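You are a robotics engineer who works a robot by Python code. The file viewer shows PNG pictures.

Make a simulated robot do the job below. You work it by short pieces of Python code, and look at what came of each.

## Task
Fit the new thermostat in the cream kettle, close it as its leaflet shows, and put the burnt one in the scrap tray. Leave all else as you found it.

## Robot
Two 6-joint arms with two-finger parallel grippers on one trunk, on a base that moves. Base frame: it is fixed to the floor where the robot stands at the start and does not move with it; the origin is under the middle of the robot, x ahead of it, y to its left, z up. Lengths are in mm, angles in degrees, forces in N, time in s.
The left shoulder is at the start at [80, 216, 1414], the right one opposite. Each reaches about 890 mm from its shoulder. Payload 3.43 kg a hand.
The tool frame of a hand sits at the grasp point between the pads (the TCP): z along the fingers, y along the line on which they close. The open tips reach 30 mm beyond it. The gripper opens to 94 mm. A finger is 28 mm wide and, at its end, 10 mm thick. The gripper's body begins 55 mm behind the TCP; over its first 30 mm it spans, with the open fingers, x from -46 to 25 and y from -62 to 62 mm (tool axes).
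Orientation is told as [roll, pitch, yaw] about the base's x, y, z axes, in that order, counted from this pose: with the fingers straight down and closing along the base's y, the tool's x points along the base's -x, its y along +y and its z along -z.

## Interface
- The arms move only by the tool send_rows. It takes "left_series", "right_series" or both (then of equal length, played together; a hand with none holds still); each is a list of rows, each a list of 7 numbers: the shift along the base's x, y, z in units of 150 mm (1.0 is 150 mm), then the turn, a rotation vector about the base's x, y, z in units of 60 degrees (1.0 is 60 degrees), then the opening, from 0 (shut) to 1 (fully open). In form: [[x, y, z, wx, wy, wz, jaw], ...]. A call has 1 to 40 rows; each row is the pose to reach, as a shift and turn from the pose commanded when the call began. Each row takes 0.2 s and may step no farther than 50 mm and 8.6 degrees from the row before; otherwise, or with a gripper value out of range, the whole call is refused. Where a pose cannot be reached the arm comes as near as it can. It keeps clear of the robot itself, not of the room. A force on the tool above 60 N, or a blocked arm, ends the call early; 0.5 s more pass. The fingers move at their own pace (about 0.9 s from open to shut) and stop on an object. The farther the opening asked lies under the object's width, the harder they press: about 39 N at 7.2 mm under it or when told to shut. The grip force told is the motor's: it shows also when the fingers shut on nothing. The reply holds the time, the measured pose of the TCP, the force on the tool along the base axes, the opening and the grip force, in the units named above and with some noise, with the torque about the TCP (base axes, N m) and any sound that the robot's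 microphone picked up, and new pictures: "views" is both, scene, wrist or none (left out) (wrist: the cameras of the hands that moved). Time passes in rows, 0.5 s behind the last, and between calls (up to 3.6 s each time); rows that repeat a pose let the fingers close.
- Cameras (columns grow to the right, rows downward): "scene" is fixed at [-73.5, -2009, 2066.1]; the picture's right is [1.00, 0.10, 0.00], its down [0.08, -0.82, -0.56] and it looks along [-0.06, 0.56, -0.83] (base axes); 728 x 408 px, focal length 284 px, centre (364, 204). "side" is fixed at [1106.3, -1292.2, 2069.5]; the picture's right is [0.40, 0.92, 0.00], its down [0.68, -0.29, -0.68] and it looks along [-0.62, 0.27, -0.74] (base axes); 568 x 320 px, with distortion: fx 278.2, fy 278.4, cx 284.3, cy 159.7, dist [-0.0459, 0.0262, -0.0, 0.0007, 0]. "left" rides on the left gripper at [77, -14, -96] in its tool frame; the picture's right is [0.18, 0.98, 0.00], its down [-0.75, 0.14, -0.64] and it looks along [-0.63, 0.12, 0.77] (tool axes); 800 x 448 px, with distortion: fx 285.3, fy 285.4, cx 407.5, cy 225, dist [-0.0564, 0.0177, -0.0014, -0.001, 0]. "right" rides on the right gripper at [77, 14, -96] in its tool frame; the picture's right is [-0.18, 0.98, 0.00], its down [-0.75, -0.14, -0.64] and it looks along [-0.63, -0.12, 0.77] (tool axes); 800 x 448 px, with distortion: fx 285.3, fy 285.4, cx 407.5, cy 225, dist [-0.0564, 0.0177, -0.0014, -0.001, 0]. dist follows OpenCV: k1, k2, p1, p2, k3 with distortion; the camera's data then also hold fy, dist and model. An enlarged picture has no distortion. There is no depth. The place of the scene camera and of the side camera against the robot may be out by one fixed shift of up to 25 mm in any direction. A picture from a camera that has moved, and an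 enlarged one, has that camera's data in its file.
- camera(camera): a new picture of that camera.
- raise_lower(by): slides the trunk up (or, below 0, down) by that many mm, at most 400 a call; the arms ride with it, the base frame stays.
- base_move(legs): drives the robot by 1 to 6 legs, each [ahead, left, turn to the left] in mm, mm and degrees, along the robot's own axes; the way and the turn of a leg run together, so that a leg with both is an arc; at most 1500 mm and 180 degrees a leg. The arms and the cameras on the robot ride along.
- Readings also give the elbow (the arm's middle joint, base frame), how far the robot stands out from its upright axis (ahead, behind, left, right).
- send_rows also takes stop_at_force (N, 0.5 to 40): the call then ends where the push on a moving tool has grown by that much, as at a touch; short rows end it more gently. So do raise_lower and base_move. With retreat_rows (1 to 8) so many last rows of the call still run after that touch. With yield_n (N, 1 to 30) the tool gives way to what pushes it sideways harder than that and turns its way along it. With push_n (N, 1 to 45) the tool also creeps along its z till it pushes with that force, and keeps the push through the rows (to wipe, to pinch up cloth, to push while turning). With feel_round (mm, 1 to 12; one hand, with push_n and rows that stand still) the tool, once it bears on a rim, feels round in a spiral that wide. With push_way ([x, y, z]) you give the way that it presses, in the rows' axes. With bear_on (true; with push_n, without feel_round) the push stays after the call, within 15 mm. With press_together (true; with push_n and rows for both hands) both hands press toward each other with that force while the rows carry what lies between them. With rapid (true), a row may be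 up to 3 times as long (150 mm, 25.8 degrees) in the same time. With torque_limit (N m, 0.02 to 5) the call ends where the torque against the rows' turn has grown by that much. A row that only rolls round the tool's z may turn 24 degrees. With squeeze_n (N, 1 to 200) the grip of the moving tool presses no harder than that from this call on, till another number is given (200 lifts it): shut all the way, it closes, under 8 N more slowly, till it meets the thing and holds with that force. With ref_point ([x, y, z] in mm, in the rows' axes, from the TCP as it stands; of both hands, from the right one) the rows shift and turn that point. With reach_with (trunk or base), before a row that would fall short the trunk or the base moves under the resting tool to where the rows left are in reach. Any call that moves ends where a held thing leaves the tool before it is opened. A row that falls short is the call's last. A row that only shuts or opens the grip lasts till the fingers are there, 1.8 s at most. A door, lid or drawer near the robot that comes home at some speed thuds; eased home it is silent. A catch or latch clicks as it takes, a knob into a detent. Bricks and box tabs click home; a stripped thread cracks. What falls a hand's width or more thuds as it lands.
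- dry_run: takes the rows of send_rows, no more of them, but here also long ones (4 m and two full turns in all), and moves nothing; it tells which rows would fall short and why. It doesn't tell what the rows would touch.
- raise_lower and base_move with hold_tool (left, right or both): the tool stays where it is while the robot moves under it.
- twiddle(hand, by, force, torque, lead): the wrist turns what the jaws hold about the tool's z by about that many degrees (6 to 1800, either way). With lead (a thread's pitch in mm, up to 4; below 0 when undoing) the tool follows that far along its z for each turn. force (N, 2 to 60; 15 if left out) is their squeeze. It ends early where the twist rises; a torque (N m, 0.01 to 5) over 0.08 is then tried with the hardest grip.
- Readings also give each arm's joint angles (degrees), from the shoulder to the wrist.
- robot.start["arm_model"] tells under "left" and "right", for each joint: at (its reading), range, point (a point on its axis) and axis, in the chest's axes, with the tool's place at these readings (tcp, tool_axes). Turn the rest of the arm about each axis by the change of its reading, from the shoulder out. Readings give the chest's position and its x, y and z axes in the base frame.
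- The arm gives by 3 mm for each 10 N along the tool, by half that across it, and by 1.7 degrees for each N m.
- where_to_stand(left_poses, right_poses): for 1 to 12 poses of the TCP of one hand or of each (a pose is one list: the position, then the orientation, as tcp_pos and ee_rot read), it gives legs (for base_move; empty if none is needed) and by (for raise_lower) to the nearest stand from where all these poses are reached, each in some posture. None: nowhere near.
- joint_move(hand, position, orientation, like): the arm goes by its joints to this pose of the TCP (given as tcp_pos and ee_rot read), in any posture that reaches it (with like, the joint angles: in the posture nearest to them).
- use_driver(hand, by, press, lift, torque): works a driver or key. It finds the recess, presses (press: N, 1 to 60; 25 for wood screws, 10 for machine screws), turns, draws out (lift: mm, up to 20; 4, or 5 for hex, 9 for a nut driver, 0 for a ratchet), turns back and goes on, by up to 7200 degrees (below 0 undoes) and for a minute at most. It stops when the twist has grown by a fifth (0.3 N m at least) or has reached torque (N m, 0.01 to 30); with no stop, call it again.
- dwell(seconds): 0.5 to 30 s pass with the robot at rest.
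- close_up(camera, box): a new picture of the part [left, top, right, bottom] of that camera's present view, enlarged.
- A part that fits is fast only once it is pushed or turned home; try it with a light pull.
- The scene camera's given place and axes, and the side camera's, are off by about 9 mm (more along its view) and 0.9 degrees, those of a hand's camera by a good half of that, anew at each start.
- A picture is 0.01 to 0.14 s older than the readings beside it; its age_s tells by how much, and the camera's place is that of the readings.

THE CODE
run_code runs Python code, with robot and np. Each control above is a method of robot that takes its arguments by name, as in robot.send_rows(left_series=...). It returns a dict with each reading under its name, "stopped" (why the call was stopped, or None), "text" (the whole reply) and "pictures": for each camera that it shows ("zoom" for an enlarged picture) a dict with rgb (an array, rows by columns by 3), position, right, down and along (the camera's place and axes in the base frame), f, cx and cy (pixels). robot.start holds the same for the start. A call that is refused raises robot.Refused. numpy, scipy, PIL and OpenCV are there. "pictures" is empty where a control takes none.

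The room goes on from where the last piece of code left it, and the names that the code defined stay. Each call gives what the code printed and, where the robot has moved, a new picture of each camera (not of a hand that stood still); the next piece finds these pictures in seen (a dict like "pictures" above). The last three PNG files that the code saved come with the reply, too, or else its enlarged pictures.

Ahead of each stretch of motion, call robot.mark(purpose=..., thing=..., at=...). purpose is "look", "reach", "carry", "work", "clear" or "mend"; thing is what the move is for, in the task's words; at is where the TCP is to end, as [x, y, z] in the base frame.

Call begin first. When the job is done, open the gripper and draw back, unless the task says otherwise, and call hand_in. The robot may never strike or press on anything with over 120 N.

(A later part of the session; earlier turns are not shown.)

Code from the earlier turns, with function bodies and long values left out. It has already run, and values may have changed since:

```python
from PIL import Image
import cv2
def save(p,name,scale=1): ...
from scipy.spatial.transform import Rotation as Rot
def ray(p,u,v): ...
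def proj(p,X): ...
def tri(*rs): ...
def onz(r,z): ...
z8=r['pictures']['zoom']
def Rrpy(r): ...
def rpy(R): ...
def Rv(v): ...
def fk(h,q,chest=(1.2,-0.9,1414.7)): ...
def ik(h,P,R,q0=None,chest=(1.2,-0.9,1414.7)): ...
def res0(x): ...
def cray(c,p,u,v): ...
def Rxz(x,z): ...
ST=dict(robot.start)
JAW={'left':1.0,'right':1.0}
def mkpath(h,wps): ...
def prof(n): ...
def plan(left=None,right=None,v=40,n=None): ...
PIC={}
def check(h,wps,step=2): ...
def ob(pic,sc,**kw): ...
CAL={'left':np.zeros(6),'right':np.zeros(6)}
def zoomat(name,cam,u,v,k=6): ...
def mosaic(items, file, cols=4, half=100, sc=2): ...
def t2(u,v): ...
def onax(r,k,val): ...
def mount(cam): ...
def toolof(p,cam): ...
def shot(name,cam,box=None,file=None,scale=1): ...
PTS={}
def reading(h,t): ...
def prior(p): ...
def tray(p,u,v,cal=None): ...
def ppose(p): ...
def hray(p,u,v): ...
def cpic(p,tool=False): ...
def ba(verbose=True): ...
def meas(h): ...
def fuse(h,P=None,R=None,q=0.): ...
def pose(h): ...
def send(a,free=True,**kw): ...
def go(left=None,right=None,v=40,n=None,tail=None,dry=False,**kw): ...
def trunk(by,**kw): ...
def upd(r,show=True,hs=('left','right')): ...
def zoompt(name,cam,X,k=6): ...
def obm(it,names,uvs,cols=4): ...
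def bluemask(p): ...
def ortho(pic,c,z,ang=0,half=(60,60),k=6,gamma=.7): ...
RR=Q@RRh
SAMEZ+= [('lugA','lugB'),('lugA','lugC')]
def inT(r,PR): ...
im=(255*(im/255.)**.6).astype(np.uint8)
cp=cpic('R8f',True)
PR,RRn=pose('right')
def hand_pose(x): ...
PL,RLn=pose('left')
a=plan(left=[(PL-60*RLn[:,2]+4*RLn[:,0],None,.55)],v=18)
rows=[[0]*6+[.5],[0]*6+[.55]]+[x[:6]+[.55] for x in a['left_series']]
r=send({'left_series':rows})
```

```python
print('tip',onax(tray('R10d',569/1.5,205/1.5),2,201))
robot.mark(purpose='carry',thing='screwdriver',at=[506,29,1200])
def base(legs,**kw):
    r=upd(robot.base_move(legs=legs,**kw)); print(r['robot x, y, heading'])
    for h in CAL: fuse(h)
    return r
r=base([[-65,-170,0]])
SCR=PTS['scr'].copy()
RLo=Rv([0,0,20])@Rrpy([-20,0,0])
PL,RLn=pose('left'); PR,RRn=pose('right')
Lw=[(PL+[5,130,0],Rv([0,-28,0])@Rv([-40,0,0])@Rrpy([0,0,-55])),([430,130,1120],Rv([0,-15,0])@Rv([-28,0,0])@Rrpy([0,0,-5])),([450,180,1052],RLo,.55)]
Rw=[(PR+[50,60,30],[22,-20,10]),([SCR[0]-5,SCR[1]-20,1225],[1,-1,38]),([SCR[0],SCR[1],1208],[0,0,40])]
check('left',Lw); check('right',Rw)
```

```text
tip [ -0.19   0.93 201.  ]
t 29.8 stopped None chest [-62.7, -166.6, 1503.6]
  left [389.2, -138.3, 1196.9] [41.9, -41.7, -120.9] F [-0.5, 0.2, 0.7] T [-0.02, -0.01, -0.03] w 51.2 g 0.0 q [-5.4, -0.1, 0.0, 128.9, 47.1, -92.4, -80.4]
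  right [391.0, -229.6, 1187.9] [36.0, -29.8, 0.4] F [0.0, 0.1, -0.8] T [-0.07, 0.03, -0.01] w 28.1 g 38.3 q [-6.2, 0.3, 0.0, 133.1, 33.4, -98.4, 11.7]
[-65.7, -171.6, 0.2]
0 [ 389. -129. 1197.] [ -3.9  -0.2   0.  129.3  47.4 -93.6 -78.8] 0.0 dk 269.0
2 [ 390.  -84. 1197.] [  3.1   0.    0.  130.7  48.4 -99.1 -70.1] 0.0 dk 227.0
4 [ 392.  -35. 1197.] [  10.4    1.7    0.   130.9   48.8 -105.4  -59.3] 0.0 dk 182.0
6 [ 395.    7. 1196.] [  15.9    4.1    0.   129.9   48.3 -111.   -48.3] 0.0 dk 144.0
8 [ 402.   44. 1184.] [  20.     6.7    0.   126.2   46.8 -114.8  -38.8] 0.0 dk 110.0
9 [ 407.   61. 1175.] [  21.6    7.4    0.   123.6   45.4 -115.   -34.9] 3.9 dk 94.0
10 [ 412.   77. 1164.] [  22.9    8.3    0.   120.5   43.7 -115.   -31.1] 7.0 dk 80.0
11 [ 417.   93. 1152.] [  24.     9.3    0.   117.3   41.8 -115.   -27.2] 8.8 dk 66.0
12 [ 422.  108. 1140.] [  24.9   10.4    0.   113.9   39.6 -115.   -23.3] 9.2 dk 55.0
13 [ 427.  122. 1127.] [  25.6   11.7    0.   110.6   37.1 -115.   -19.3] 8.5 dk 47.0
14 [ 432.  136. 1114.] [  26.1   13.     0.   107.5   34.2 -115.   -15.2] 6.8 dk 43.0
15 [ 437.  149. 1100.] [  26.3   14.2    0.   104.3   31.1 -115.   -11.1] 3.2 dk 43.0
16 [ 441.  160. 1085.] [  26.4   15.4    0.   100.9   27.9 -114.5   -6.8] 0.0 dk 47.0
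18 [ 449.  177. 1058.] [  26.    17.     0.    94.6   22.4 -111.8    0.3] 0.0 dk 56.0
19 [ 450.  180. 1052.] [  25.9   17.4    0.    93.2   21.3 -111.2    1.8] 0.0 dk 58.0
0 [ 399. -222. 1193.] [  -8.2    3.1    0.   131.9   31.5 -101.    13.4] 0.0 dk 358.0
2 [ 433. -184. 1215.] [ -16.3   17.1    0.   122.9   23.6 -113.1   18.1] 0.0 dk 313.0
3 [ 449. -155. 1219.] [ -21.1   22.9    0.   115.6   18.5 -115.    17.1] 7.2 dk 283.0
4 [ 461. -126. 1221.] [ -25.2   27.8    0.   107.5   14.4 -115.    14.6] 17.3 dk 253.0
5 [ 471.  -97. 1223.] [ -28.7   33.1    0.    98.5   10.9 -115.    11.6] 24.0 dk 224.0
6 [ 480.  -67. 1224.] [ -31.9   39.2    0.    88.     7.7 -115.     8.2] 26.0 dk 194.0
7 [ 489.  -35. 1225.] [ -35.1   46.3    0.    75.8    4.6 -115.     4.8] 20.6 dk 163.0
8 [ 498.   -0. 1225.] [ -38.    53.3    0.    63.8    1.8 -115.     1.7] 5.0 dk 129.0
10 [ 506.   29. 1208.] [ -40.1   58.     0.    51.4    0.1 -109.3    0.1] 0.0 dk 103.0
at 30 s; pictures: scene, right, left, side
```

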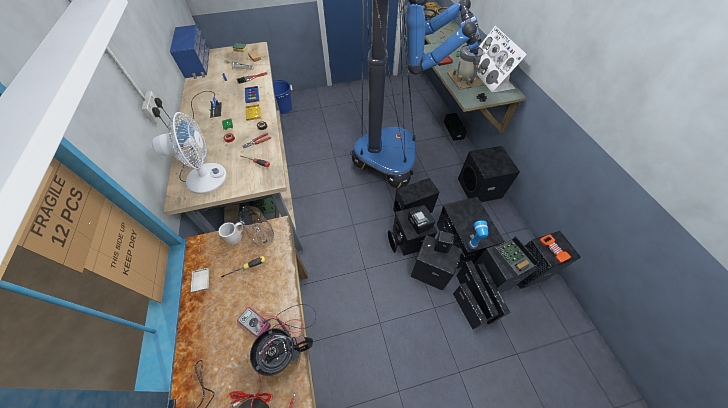

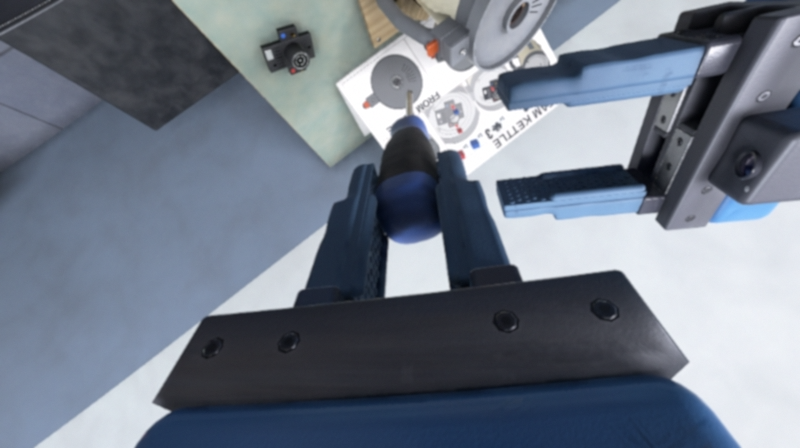

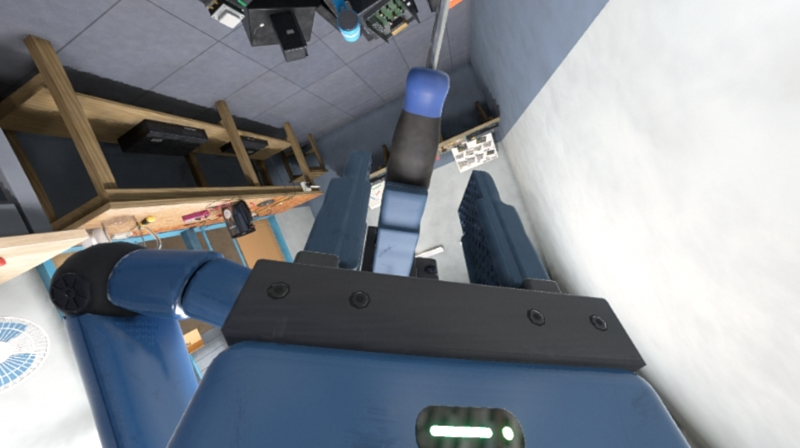

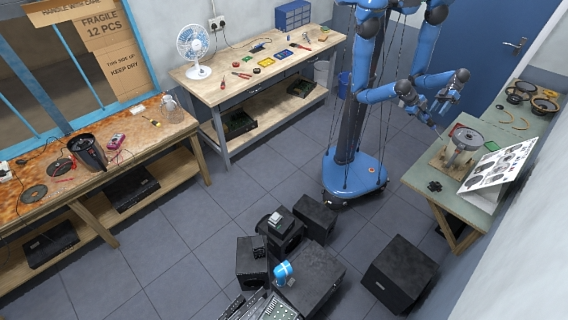

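```python
def chestT(): return np.array(ST['chest position']),np.array(ST['chest axes']).T
def ikw(h,P,R,q=None):
    c,A=chestT(); R=np.array(R,float); R=Rrpy(R) if R.shape==(3,) else R
    return ik(h,A.T@(np.array(P,float)-c),A.T@R,ST[h+'_joint angles'] if q is None else q,chest=(0,0,0))
def fkw(h,q):
    c,A=chestT(); p,R,pts=fk(h,q,np.zeros(3)); return c+A@p,Rot.from_matrix(A@R).as_matrix(),c+pts@A.T
def jpath(h,P,R,jaw=None,fr=(.25,.5,.75)):
    R=np.array(R,float); R=Rrpy(R) if R.shape==(3,) else R
    q0=np.array(ST[h+'_joint angles']); q1,e=ikw(h,P,R); assert e<.5,(q1,e); jaw=JAW[h] if jaw is None else jaw
    return [(*fkw(h,q0+f*(q1-q0))[:2],JAW[h]+f*(jaw-JAW[h])) for f in fr]+[(np.array(P,float),R,jaw)]
TIP=np.array([-0.2,0.9,201])
def handpts(h,P,R,w=50,drv=False):
    s=-1 if h=='left' else 1
    X=[[0,y,z,17] for y in(-w/2-6,w/2+6) for z in(18,-10,-40)]+[[0,y,z,33] for y in(-36,0,36) for z in(-75,-100)]+[[-30,0,-90,28],[77,14*s,-105,28],[45,8*s,-125,18],[0,0,-140,45],[0,0,-205,52]]
    if drv: X+=[[0,0,z,16] for z in (40,65,90)]+[[0,0,z,3] for z in range(110,201,10)]
    X=np.array(X,float); return P+X[:,:3]@R.T,X[:,3]
def both(Lw,Rw,drv='right'):
    a=plan(Lw,Rw); n=len(list(a.values())[0]); out=[]
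    for i in range(n):
        S={}
        for h in CAL:
            P,R=pose(h); row=np.array(a[h+'_series'][i]) if h+'_series' in a else np.zeros(7); S[h]=handpts(h,P+150*row[:3],Rv(60*row[3:6])@R,drv=h==drv)
        d=np.linalg.norm(S['left'][0][:,None]-S['right'][0][None],axis=2)-S['left'][1][:,None]-S['right'][1][None]
        out.append((round(d.min()),S['right'][0][-1].round().tolist()))
    print(out)
Lw=jpath('left',[450,180,1052],RLo); Rw=jpath('right',[SCR[0],SCR[1],1208],[0,0,40]); both(Lw,Rw)
it=[zoompt('R11'+n,'right',PTS[n]) for n in('blue','pin','sBR','scr')]; mosaic(it,'a.png')
```

```text
[(19, [474.0, -110.0, 1043.0]), (23, [481.0, -106.0, 1035.0]), (29, [491.0, -101.0, 1023.0]), (34, [500.0, -94.0, 1011.0]), (39, [508.0, -87.0, 1001.0]), (44, [515.0, -80.0, 992.0]), (49, [522.0, -71.0, 985.0]), (53, [528.0, -62.0, 978.0]), (57, [532.0, -53.0, 973.0]), (61, [535.0, -43.0, 968.0]), (64, [536.0, -33.0, 965.0]), (69, [536.0, -24.0, 964.0]), (72, [535.0, -14.0, 966.0]), (74, [533.0, -5.0, 970.0]), (74, [530.0, 3.0, 974.0]), (73, [525.0, 10.0, 980.0]), (74, [520.0, 17.0, 988.0]), (78, [513.0, 23.0, 998.0]), (83, [508.0, 27.0, 1004.0]), (86, [506.0, 29.0, 1008.0])]
at 30 s; pictures: a.png
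```

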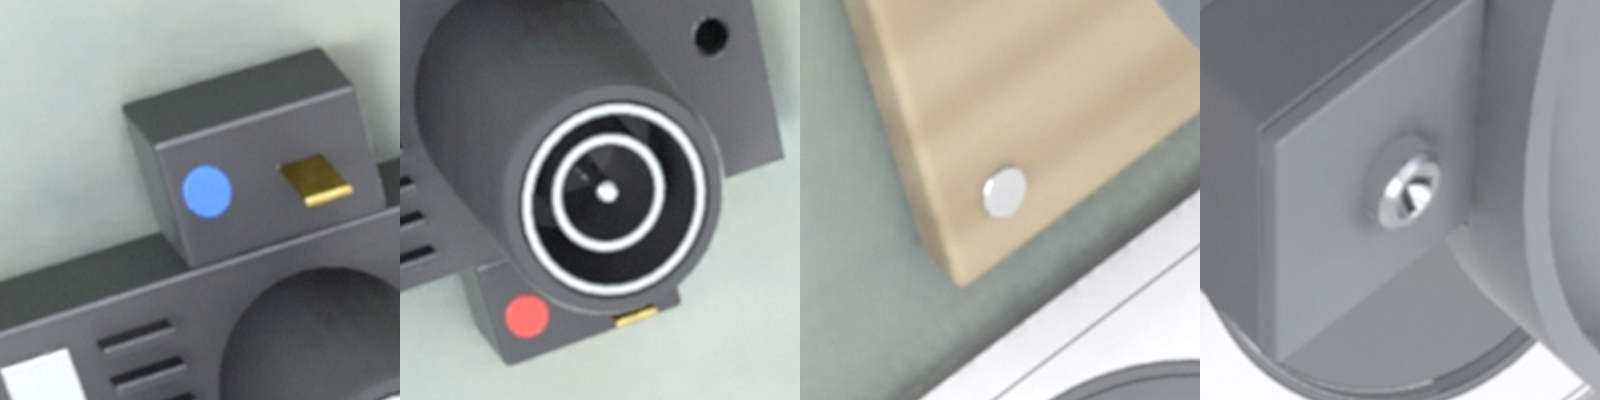

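```python
obm(it,['blue','pin','sBR','scr'],[(207,191),(608,191),(1005,192),(1414,193)])
ba(False); SCR=PTS['scr'].copy(); print(SCR,[PTS[n] for n in('lugA','lugB','lugC')])
def slerp(Ra,Rb,f): return Rot.from_rotvec(f*Rot.from_matrix(Rb@Ra.T).as_rotvec()).as_matrix()@Ra
def tippath(T1,R1,fs=((.25,.35),(.5,.68),(.75,.92),(1,1))):
    P,R=pose('right'); T0=P+R@TIP; out=[]
    for f,g in fs:
        Ri=slerp(R,R1,f); T=T0+np.array([g,g,f])*(T1-T0); out.append((T-Ri@TIP,Ri))
    return out
Rw=tippath(SCR+[0,0,13],Rrpy([0,0,40])); both(Lw,Rw); check('right',Rw); check('left',Lw,3)
```

```text
cost 14.622857079801639 {'left': array([ 3.06, -6.77, -6.42, -0.3 ,  0.12,  0.05]), 'right': array([-2.03, -2.26,  3.28, -0.07,  0.02, -0.28])} sd [0.76 0.28 0.95 0.06 0.09 0.06 0.74 0.19 0.88 0.05 0.09 0.07]
[[ 24.93  39.51 -64.48]
 [ 24.86  21.71 -64.43]
 [ 14.05   0.98  29.92]
 [ 14.47   4.2   29.13]]
('left', 0) [-1.07  0.77  0.1   0.01  0.04 -0.1 ] reading [-0.47  1.01  0.6  -0.05  0.01 -0.12]
('left', 4.2) [ 1.34 -0.12 -0.07 -0.01 -0.09  0.05] reading [ 2.11  0.14 -0.12 -0.04 -0.15  0.08]
('left', 6.3) [ 0.48  0.47  0.75 -0.01 -0.08  0.11] reading [ 0.65  0.88  1.58 -0.04 -0.15  0.12]
('left', 18.6) [-0.46  0.38  0.74 -0.08 -0.01  0.02] reading [-0.2   0.92  0.94 -0.06 -0.1   0.09]
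('right', 0) [ 0.19  0.83  0.04  0.05 -0.05  0.08] reading [-0.29  1.33 -0.66  0.06 -0.04  0.18]
('right', 4.2) [ 0.19  0.79 -0.41 -0.03 -0.05  0.  ] reading [ 0.71  0.34 -0.81 -0.03 -0.06 -0.1 ]
('right', 6.3) [ 0.42  0.52 -0.81 -0.   -0.05 -0.1 ] reading [ 1.03  0.85 -0.55  0.03 -0.13 -0.21]
('right', 18.6) [ 0.24  0.07 -0.76 -0.02 -0.07 -0.12] reading [-0.06  0.5  -1.78 -0.02 -0.18 -0.17]
('right', 22.5) [-0.03  0.36 -0.8  -0.04  0.09 -0.05] reading [ 0.14  1.04 -1.53 -0.06  0.18 -0.1 ]
('right', 29.8) [ 0.06 -0.73 -0.16 -0.02 -0.04 -0.02] reading [-0.7  -0.34 -0.41  0.03 -0.    0.04]
[0.2  0.03 0.04 0.05 0.02 0.02 0.07 0.04 0.08 0.07 0.11 0.19 0.13 0.04 0.02 0.06 0.14 0.12 0.13 0.06 0.25 0.12 0.13 0.05 0.13 0.18 0.07 0.3  0.08 0.06 0.09
 0.04 0.07 0.11 0.19 0.3  0.39 0.02 0.06 0.16 0.1  0.56 0.13 0.4  0.08 0.24 0.3  0.07 0.3  0.14 0.17 0.05 0.05 0.18 0.15 0.06 0.01 0.01 0.01 0.01 0.01 0.01
 0.01 0.01 0.04 0.01 0.02 0.04 0.03 0.02 0.01 0.06]
[506.56  30.5  988.42] [array([497.56,   9.15, 983.83]), array([487.2 ,  37.29, 983.89]), array([527.2 ,  20.74, 983.87])]
[(18, [472.0, -108.0, 1047.0]), (20, [474.0, -100.0, 1045.0]), (23, [477.0, -90.0, 1043.0]), (20, [479.0, -79.0, 1041.0]), (17, [482.0, -69.0, 1038.0]), (14, [484.0, -58.0, 1035.0]), (14, [487.0, -48.0, 1033.0]), (16, [490.0, -38.0, 1031.0]), (20, [492.0, -28.0, 1029.0]), (25, [495.0, -19.0, 1026.0]), (30, [497.0, -10.0, 1023.0]), (34, [499.0, -1.0, 1020.0]), (38, [501.0, 7.0, 1018.0]), (44, [503.0, 14.0, 1015.0]), (52, [504.0, 20.0, 1013.0]), (60, [505.0, 24.0, 1011.0]), (66, [506.0, 27.0, 1008.0]), (74, [507.0, 29.0, 1005.0]), (80, [507.0, 29.0, 1003.0]), (83, [507.0, 30.0, 1002.0])]
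0 [ 397. -218. 1191.] [  -8.8    2.7    0.   131.7   31.5 -100.1   12.5] 0.0 dk 354.0
2 [ 426. -161. 1202.] [ -19.    14.8    0.   122.3   23.1 -108.1   13.9] 0.0 dk 292.0
4 [ 458.  -91. 1209.] [ -28.3   28.5    0.   105.5   14.8 -113.4   11.5] 0.0 dk 219.0
6 [ 488.  -21. 1210.] [ -35.4   42.8    0.    81.5    7.  -113.7    6.2] 0.0 dk 149.0
8 [ 504.   22. 1204.] [ -39.4   55.2    0.    56.4    1.2 -109.8    1. ] 0.0 dk 109.0
9 [ 507.   30. 1202.] [ -40.1   58.2    0.    50.1    0.1 -108.1    0.1] 0.0 dk 103.0
0 [ 393. -133. 1193.] [ -4.7   0.3   0.  128.2  46.7 -92.8 -79. ] 0.0 dk 272.0
3 [ 423.  -91. 1165.] [  0.1   2.9   0.  122.6  42.8 -95.5 -66.4] 0.0 dk 223.0
6 [ 447.  -39. 1135.] [  5.2   5.9   0.  116.7  38.2 -98.9 -52.3] 0.0 dk 168.0
9 [ 462.   16. 1109.] [  10.5    8.8    0.   110.8   34.  -102.   -38.6] 0.0 dk 112.0
12 [ 465.   72. 1086.] [  15.8   11.5    0.   105.1   29.7 -105.1  -25. ] 0.0 dk 56.0
15 [ 463.  127. 1067.] [  20.7   14.7    0.    98.8   25.4 -108.1  -11.5] 0.0 dk 11.0
18 [ 452.  174. 1054.] [  25.3   17.1    0.    93.8   21.7 -110.9    0.4] 0.0 dk 52.0
19 [ 450.  180. 1052.] [  25.9   17.4    0.    93.2   21.3 -111.2    1.8] 0.0 dk 58.0
at 30 s; pictures: none, as the robot has not moved
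```

```python
def plan2(Lw,Rw,dl=0,dr=0,nl=None,nr=None,v=40):
    a=plan(left=Lw,n=nl,v=v)['left_series']; b=plan(right=Rw,n=nr,v=v)['right_series']
    a=[[0]*6+[JAW['left']]]*dl+a; b=[[0]*6+[JAW['right']]]*dr+b; n=max(len(a),len(b))
    return {'left_series':a+[a[-1]]*(n-len(a)),'right_series':b+[b[-1]]*(n-len(b))}
robot.mark(purpose='reach',thing='cover screw',at=Rw[-1][0].tolist())
r=send(plan2(Lw,Rw,dr=4,nl=19,nr=16))
shot('L12','left'); shot('R12','right')
for c,n in (('left','L12s'),('right','R12s')): print(zoompt(n,c,SCR+[0,0,5]))
save(PIC['L12s'],'a.png',1.5); save(PIC['R12s'],'b.png',1.5)
```

```text
t 34.4 stopped None chest [-65.2, -171.9, 1503.1]
  left [449.6, 177.1, 1051.2] [-20.1, 0.1, 19.9] F [-0.2, -0.4, 0.1] T [-0.01, 0.02, 0.04] w 51.2 g 0.1 q [25.8, 17.4, 0.0, 93.0, 21.3, -111.1, 1.9]
  right [504.4, 26.2, 1204.2] [0.2, -0.2, 40.0] F [-0.3, -0.6, -0.8] T [0.0, 0.0, -0.03] w 28.1 g 39.2 q [-40.0, 57.6, 0.0, 51.2, 0.2, -108.7, 0.1]
  est left [ 449.06  176.73 1050.74] [-20.04   0.12  19.9 ] meas [ 449.01  176.59 1050.68]
  est right [ 504.35   25.81 1203.17] [ 0.22 -0.15 39.98] meas [ 504.05   25.37 1203.25]
('L12s', np.float64(403.1312179082298), np.float64(226.11399728414267))
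('R12s', np.float64(400.9479012364098), np.float64(227.14870626339678))
at 34 s; pictures: scene, right, left, side, a.png, b.png
```

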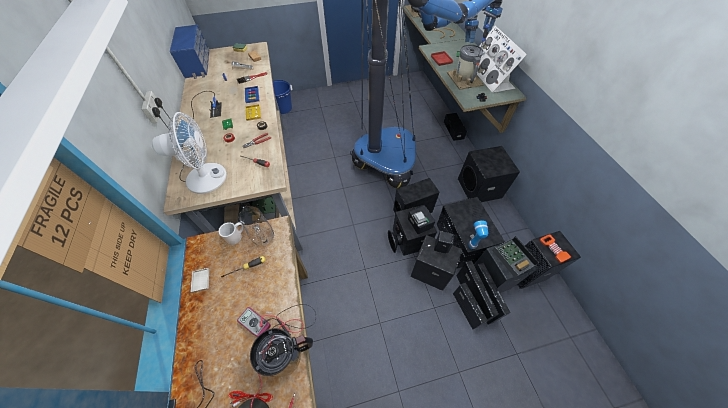

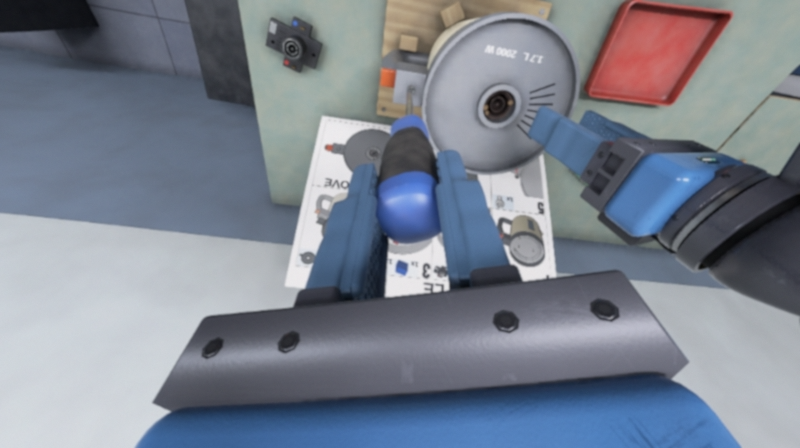

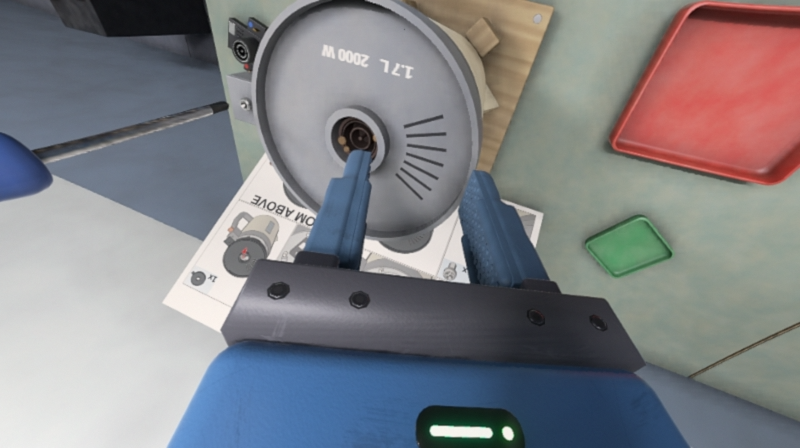

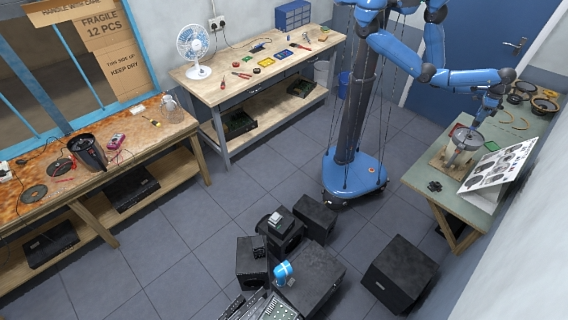

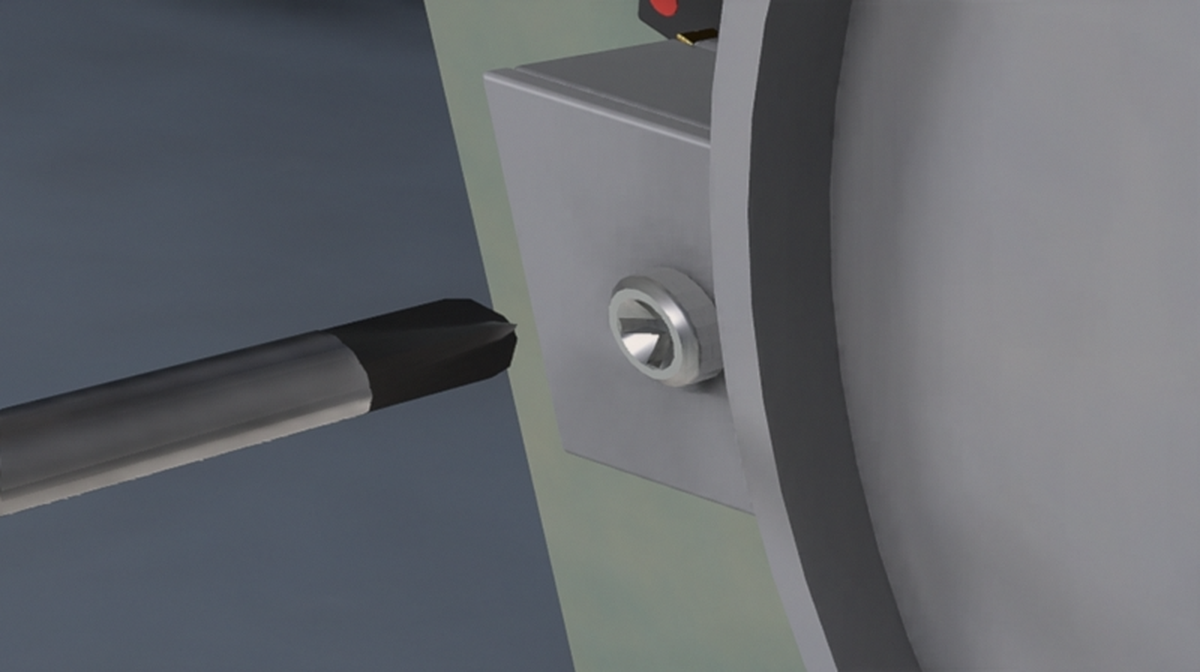

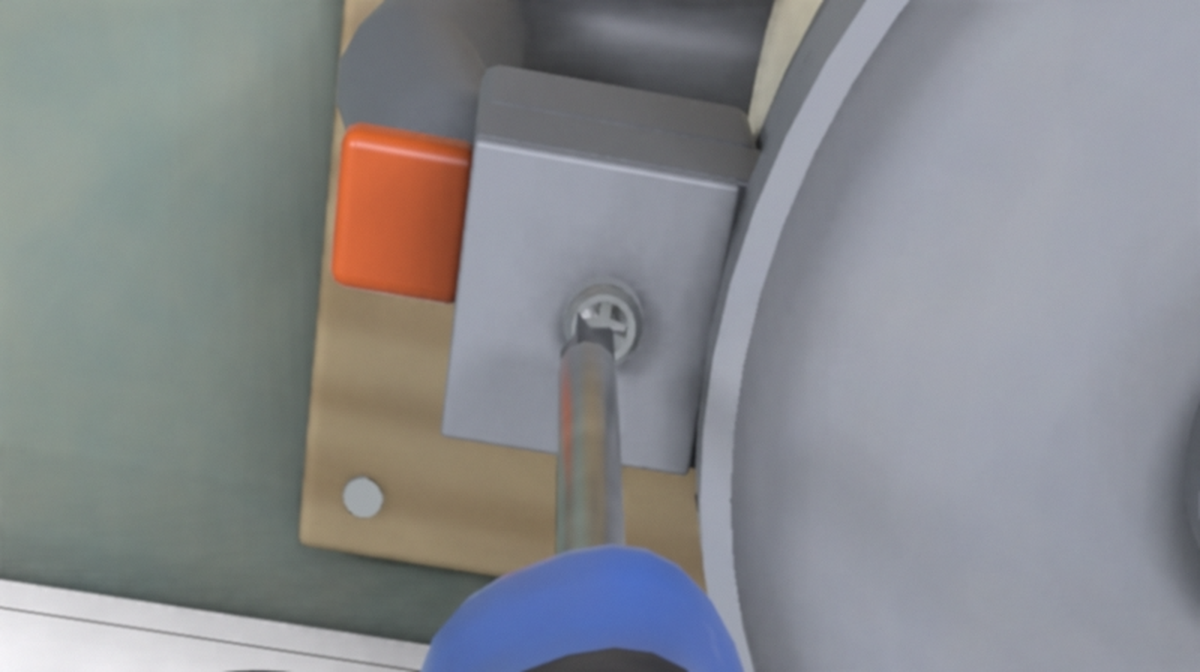

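```python
ob('L12s',1.5,lugA=(484,76),lugC=(566,451),scr=(643,333)); ob('R12s',1.5,lugA=(475,144),lugB=(740,189),lugC=(443,434),lugD=(689,473),scr=(604,326),sBR=(363,498))
SAMEZ+=[('lugD','lugA')]; PTS['lugD']=onz(hray('R12s',689/1.5,473/1.5),984)
it=[zoompt('L12'+n,'left',PTS[n]) for n in('blue','pin','sFL')]+[zoompt('R12'+n,'right',PTS[n]) for n in('blue','pin','h1')]
zoomat('L12i','left',451,271); zoomat('R12i','right',502,202); mosaic(it+[('L12i',400,224),('R12i',400,224)],'a.png')
shot('L12c','left',[220,0,520,260]); shot('R12c','right',[380,0,600,190]); zoomat('L12h','left',358,137,5); zoomat('R12h','right',499,105)
Image.fromarray(np.hstack([ortho(n,(474,118),997,20.7,(115,90),4) for n in ('L12c','R12c')])).save('b.png')
Image.fromarray(np.hstack([PIC['L12h']['rgb'],PIC['R12h']['rgb']])).save('c.png')
S=tri(hray('L12s',643/1.5,333/1.5),hray('R12s',604/1.5,326/1.5)); T=tri(hray('L12s',507/1.5,335/1.5),hray('R12s',594/1.5,329/1.5)); print(S,T)
```

```text
(array([506.2,  30.7, 989.7]), [0.4, 0.4]) (array([ 504.7,   28.4, 1001.5]), [0.7, 0.7])
at 34 s; pictures: a.png, b.png, c.png
```

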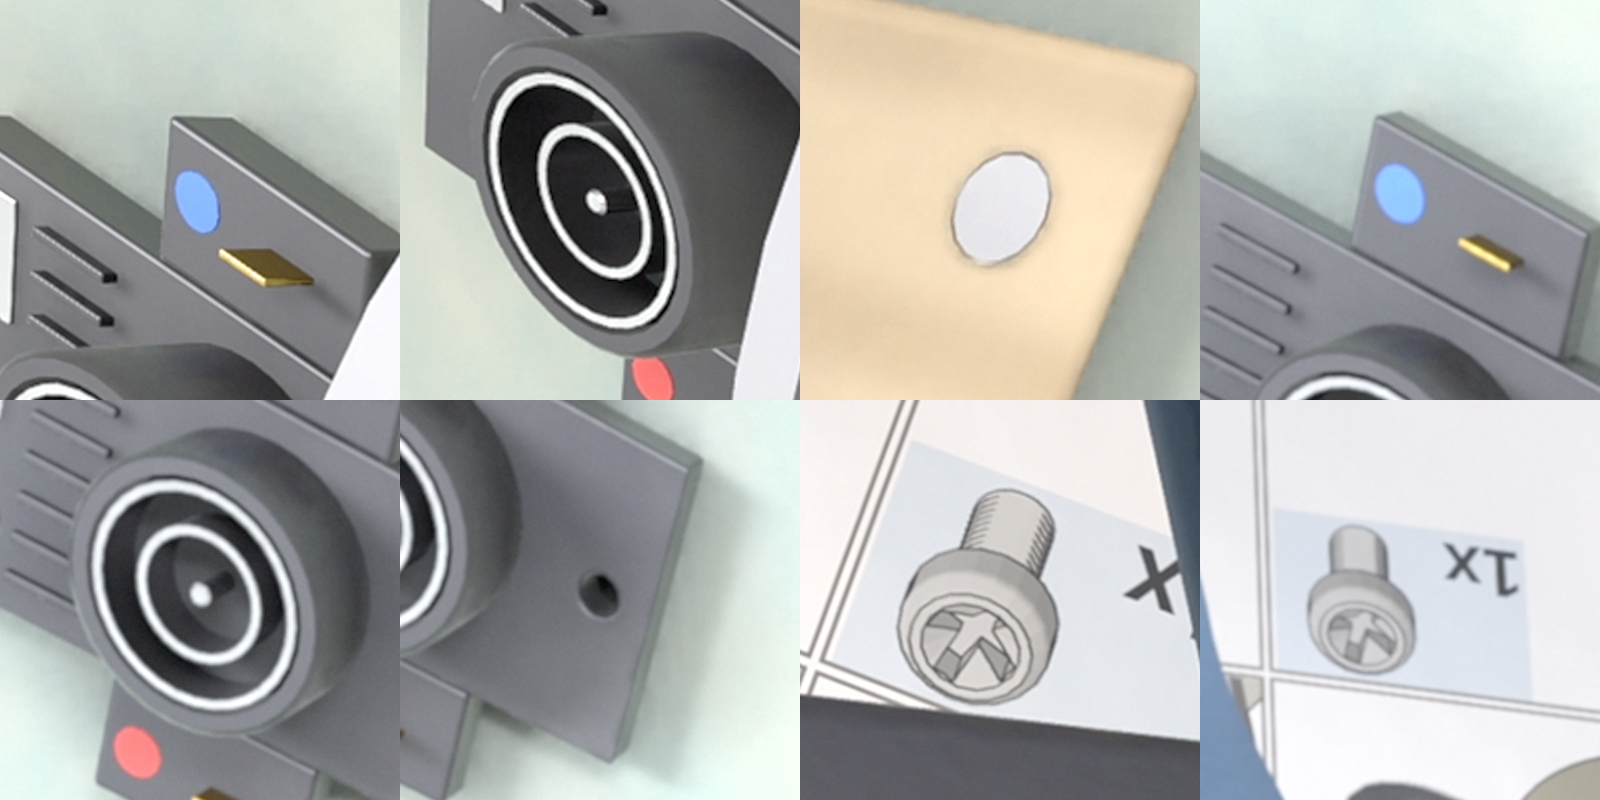

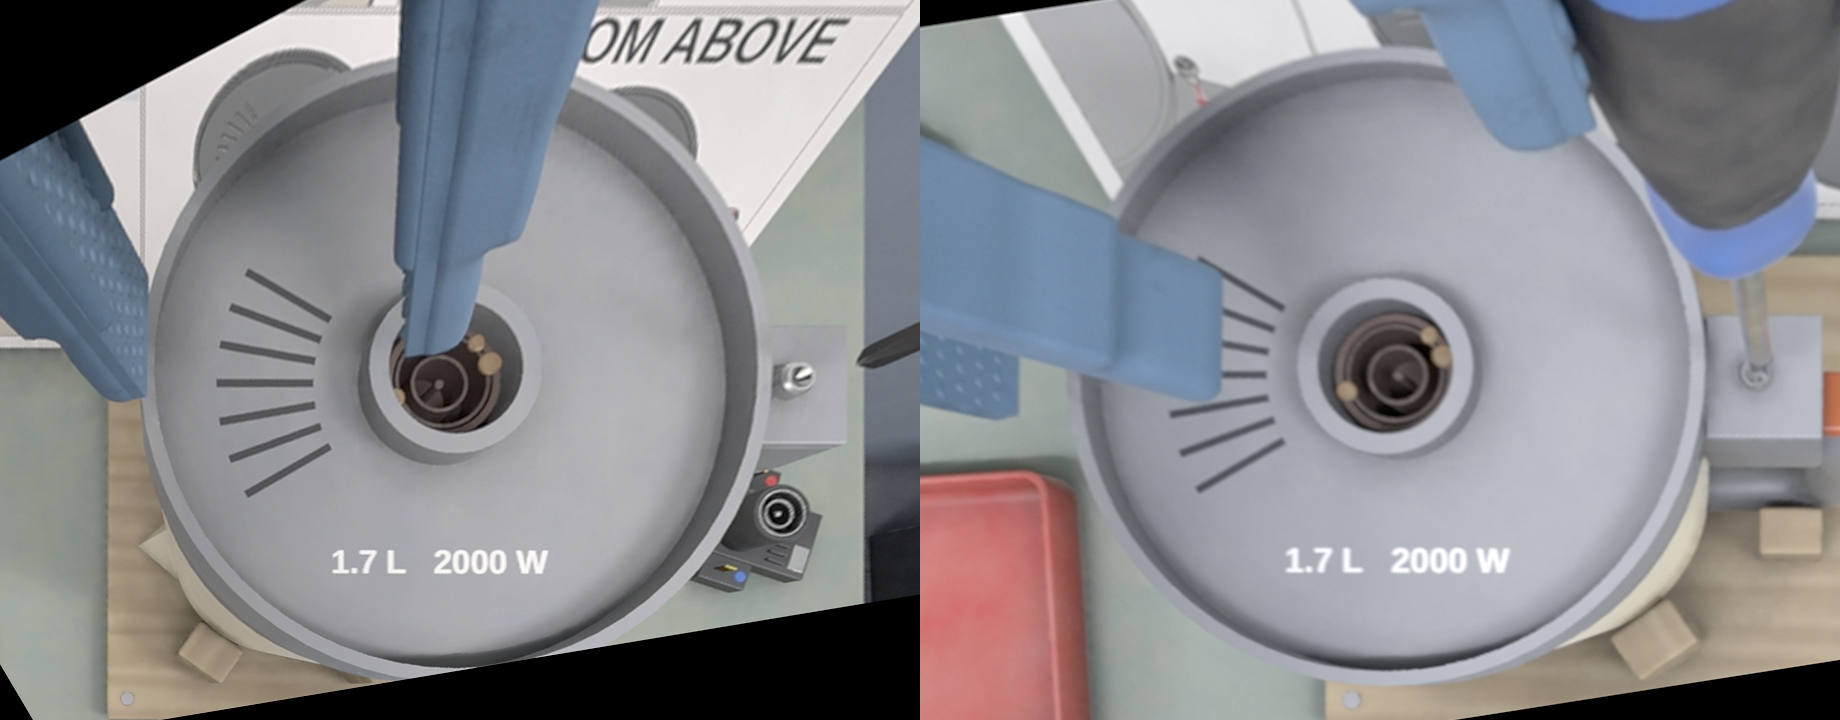

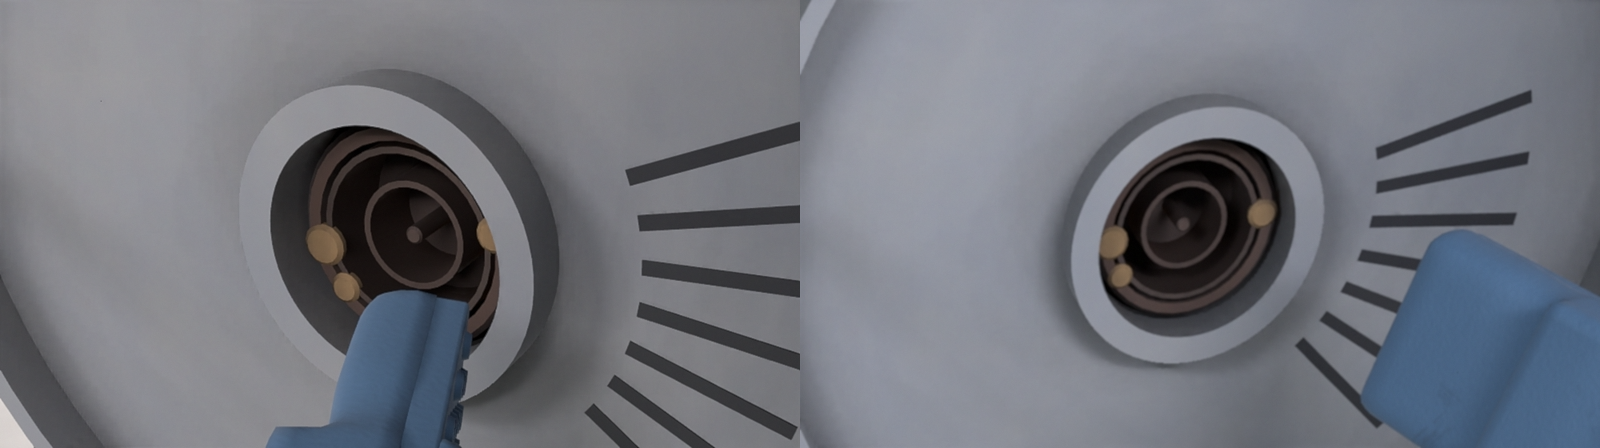

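```python
obm(it,['blue','pin','sFL','blue','pin','h1'],[(197,202),(596,201),(1001,208),(1399,193),(201,596),(599,595)])
ob('L12h',1,opin=(414,234),v1=(628,177),v3=(642,267)); ob('R12h',1,opin=(383,224),v1=(577,153),v3=(572,220))
import io,contextlib
def qba():
    with contextlib.redirect_stdout(io.StringIO()) as f: ba(False)
    print(f.getvalue().split('\n')[0][:170])
qba(); print([(n,PTS[n]) for n in('scr','lugA','lugB','lugC','lugD','opin','v1','v3','pin','blue','h1')])
S=tri(hray('L12s',643/1.5,333/1.5),hray('R12s',604/1.5,326/1.5)); T=tri(hray('L12s',507/1.5,335/1.5),hray('R12s',594/1.5,329/1.5)); print(S,T)
P,R=ppose('R12s'); TIP=R.T@(T[0]-P); print('TIP',TIP)
P,R=pose('right'); d=S[0]+[0,0,5.5]-T[0]
robot.mark(purpose='work',thing='cover screw',at=(P+d).tolist())
r=go(right=[(P+d,R)],n=3)
for c,n in (('left','L13s'),('right','R13s')): zoompt(n,c,SCR+[0,0,5])
Image.fromarray(np.hstack([PIC['L13s']['rgb'],PIC['R13s']['rgb']])).save('a.png')
```

```text
cost 17.716682071831862 {'left': array([ 3.1 , -6.71, -6.16, -0.3 ,  0.08,  0.06]), 'right': array([-2.  , -2.28,  3.52, -0.07, -0.01, -0.27])} sd [0.69 0.26 0.82 0.05 0.
[('scr', array([506.68,  30.41, 988.57])), ('lugA', array([498.04,   9.27, 983.89])), ('lugB', array([487.46,  37.3 , 983.95])), ('lugC', array([527.41,  20.56, 983.96])), ('lugD', array([516.76,  48.43, 983.89])), ('opin', array([473.67, 117.71, 984.35])), ('v1', array([447.31, 139.33, 985.12])), ('v3', array([456.15, 146.96, 985.28])), ('pin', array([ 580.48, -127.17,  811.  ])), ('blue', array([ 551.87, -137.62,  789.56])), ('h1', array([ 579.24, -100.1 ,  789.08]))]
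(array([506.5,  30.6, 988.8]), [0.1, 0.1]) (array([ 504.9,   28.2, 1000.6]), [0.3, 0.3])
TIP [ -1.76   1.05 202.52]
t 35.3 stopped None chest [-64.9, -171.5, 1503.1]
  right [508.0, 27.6, 1195.8] [0.2, -0.1, 40.0] F [0.2, 0.0, -0.7] T [-0.02, 0.0, 0.02] w 28.1 g 38.9 q [-40.1, 58.1, 0.0, 49.0, 0.2, -107.0, 0.1]
  est right [ 507.12   27.68 1196.71] [ 0.2  -0.11 39.99] meas [ 508.33   27.13 1196.55]
at 35 s; pictures: scene, right, side, a.png
```

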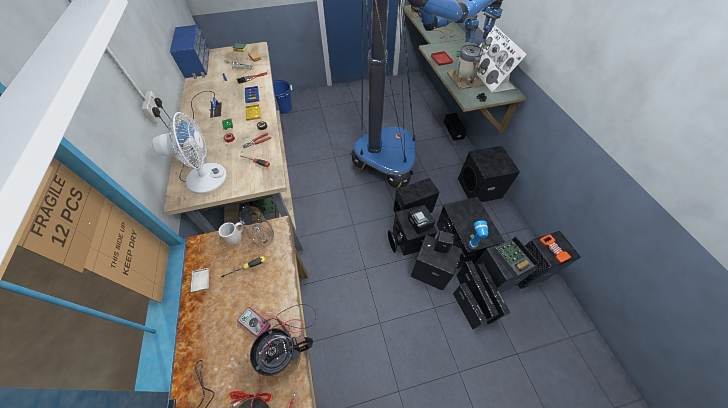

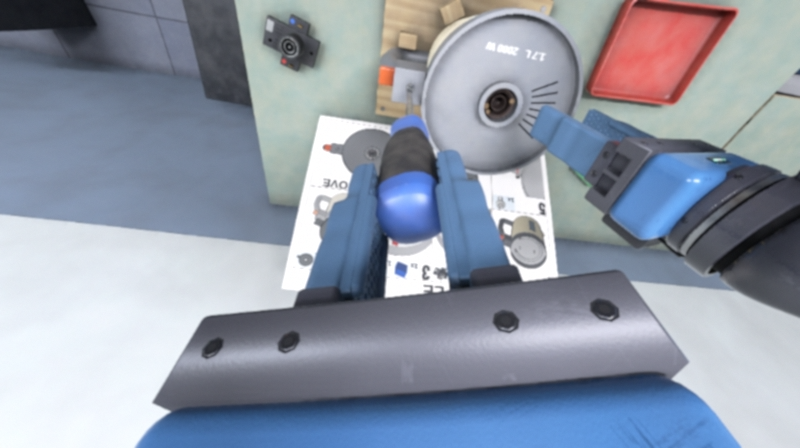

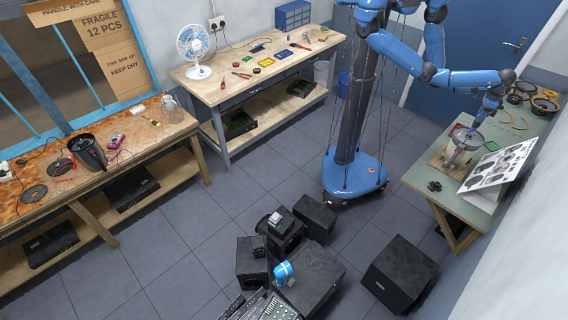

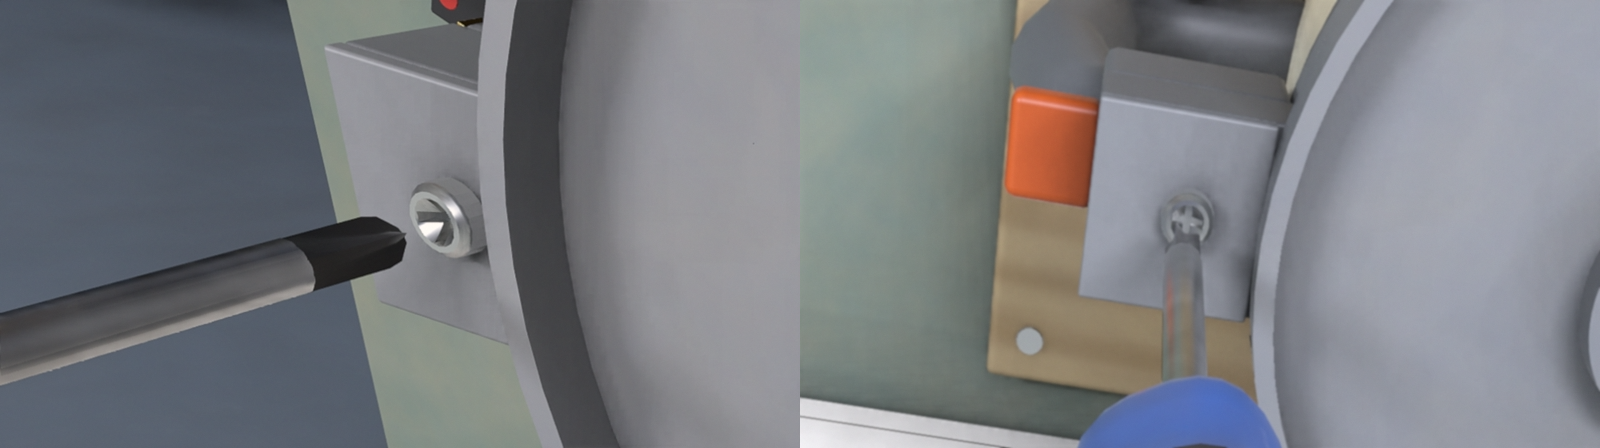

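```python
r=upd(robot.use_driver(hand='right',by=-2160,press=10,lift=4)); fuse('right')
for c,n in (('left','L14s'),('right','R14s')): zoompt(n,c,SCR+[0,0,5])
Image.fromarray(np.hstack([PIC['L14s']['rgb'],PIC['R14s']['rgb']])).save('a.png')
```

```text
t 89.1 stopped None chest [-65.2, -171.7, 1503.1]
  left [449.0, 175.6, 1051.7] [-20.1, 0.1, 19.9] F [0.3, 0.7, 0.3] T [0.02, 0.0, 0.03] w 51.2 g 0.1 q [25.7, 17.4, 0.0, 93.0, 21.3, -111.2, 2.0]
  right [506.4, 29.8, 1195.8] [-0.2, 0.5, 163.4] F [-0.1, 0.9, -0.7] T [0.04, -0.02, -0.02] w 28.1 g 39.2 q [-40.4, 58.2, 0.0, 48.8, -0.4, -106.6, -123.2]
  * turned: -618.0
at 89 s; pictures: scene, right, side, a.png
```

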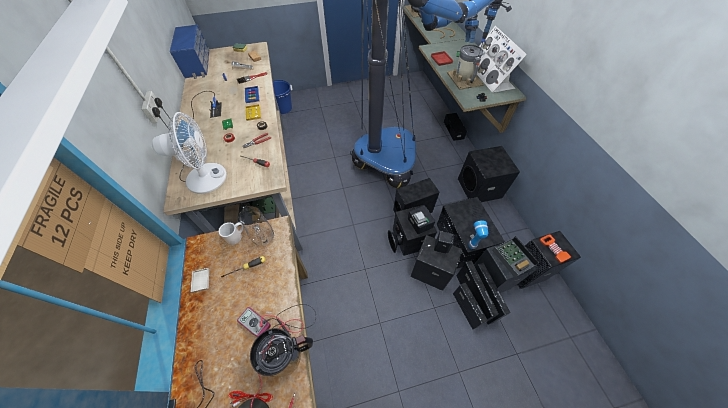

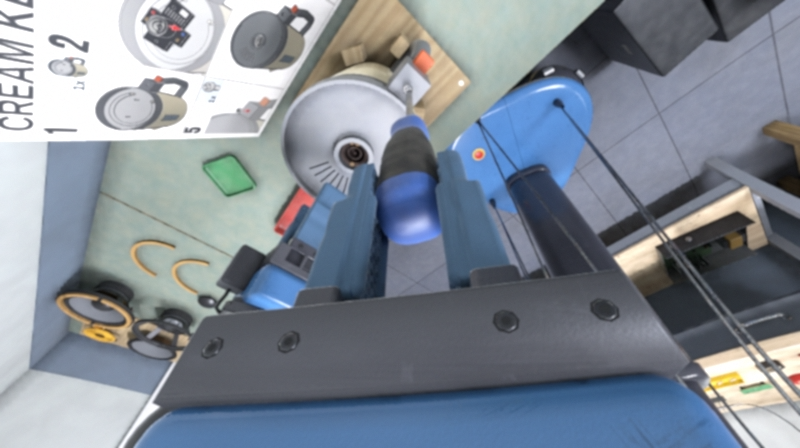

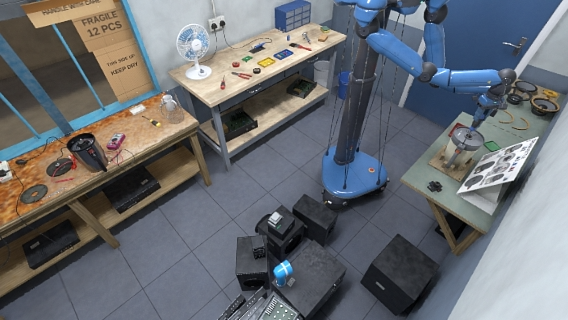

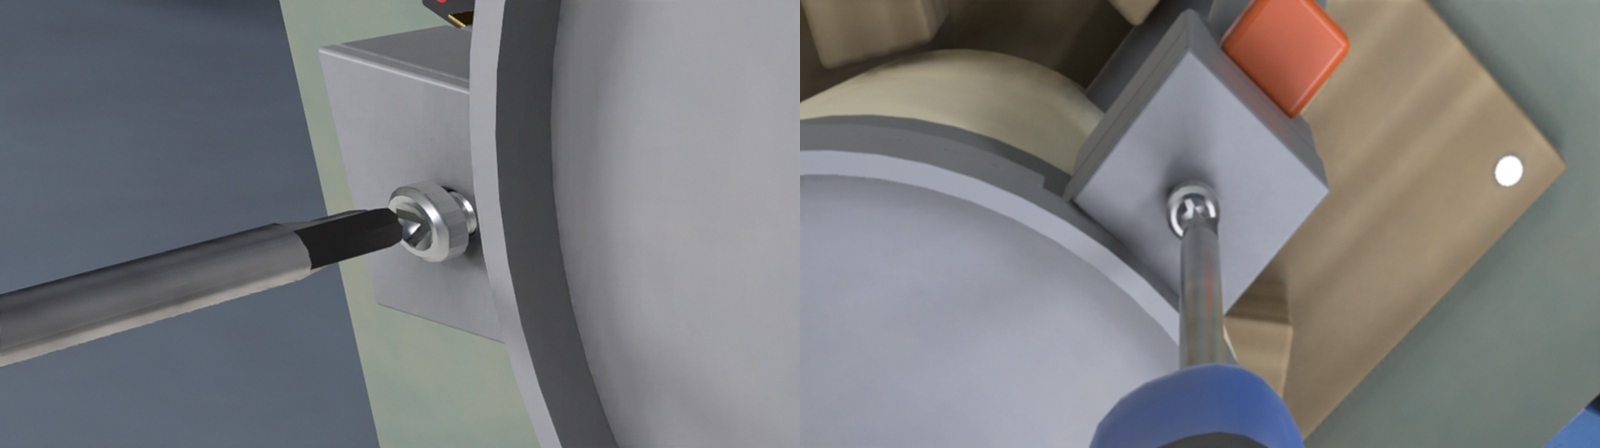

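```python
def scrpics(i,dz=8):
    for c,n in (('left',f'L{i}s'),('right',f'R{i}s')): zoompt(n,c,SCR+[0,0,5])
    zoomat(f'S{i}s','side',469,145); zoomat(f'C{i}s','scene',478,57)
    mosaic([(f'S{i}s',284,160),(f'C{i}s',364,204)],'b.png',cols=2,half=50,sc=6)
    Image.fromarray(np.hstack([PIC[f'L{i}s']['rgb'],PIC[f'R{i}s']['rgb']])).save('a.png')
r=upd(robot.use_driver(hand='right',by=-1440,press=10,lift=4),hs=['right']); fuse('right')
scrpics(15)
```

```text
t 138.7 stopped None chest [-65.0, -171.6, 1503.1]
  right [508.5, 28.5, 1199.2] [-0.5, 0.2, 143.5] F [-0.3, 0.2, -0.4] T [0.02, -0.03, 0.01] w 28.1 g 38.5 q [-40.2, 58.3, 0.0, 49.4, -0.2, -107.1, -103.4]
  * turned: -913.0
at 139 s; pictures: scene, right, side, b.png, a.png
```

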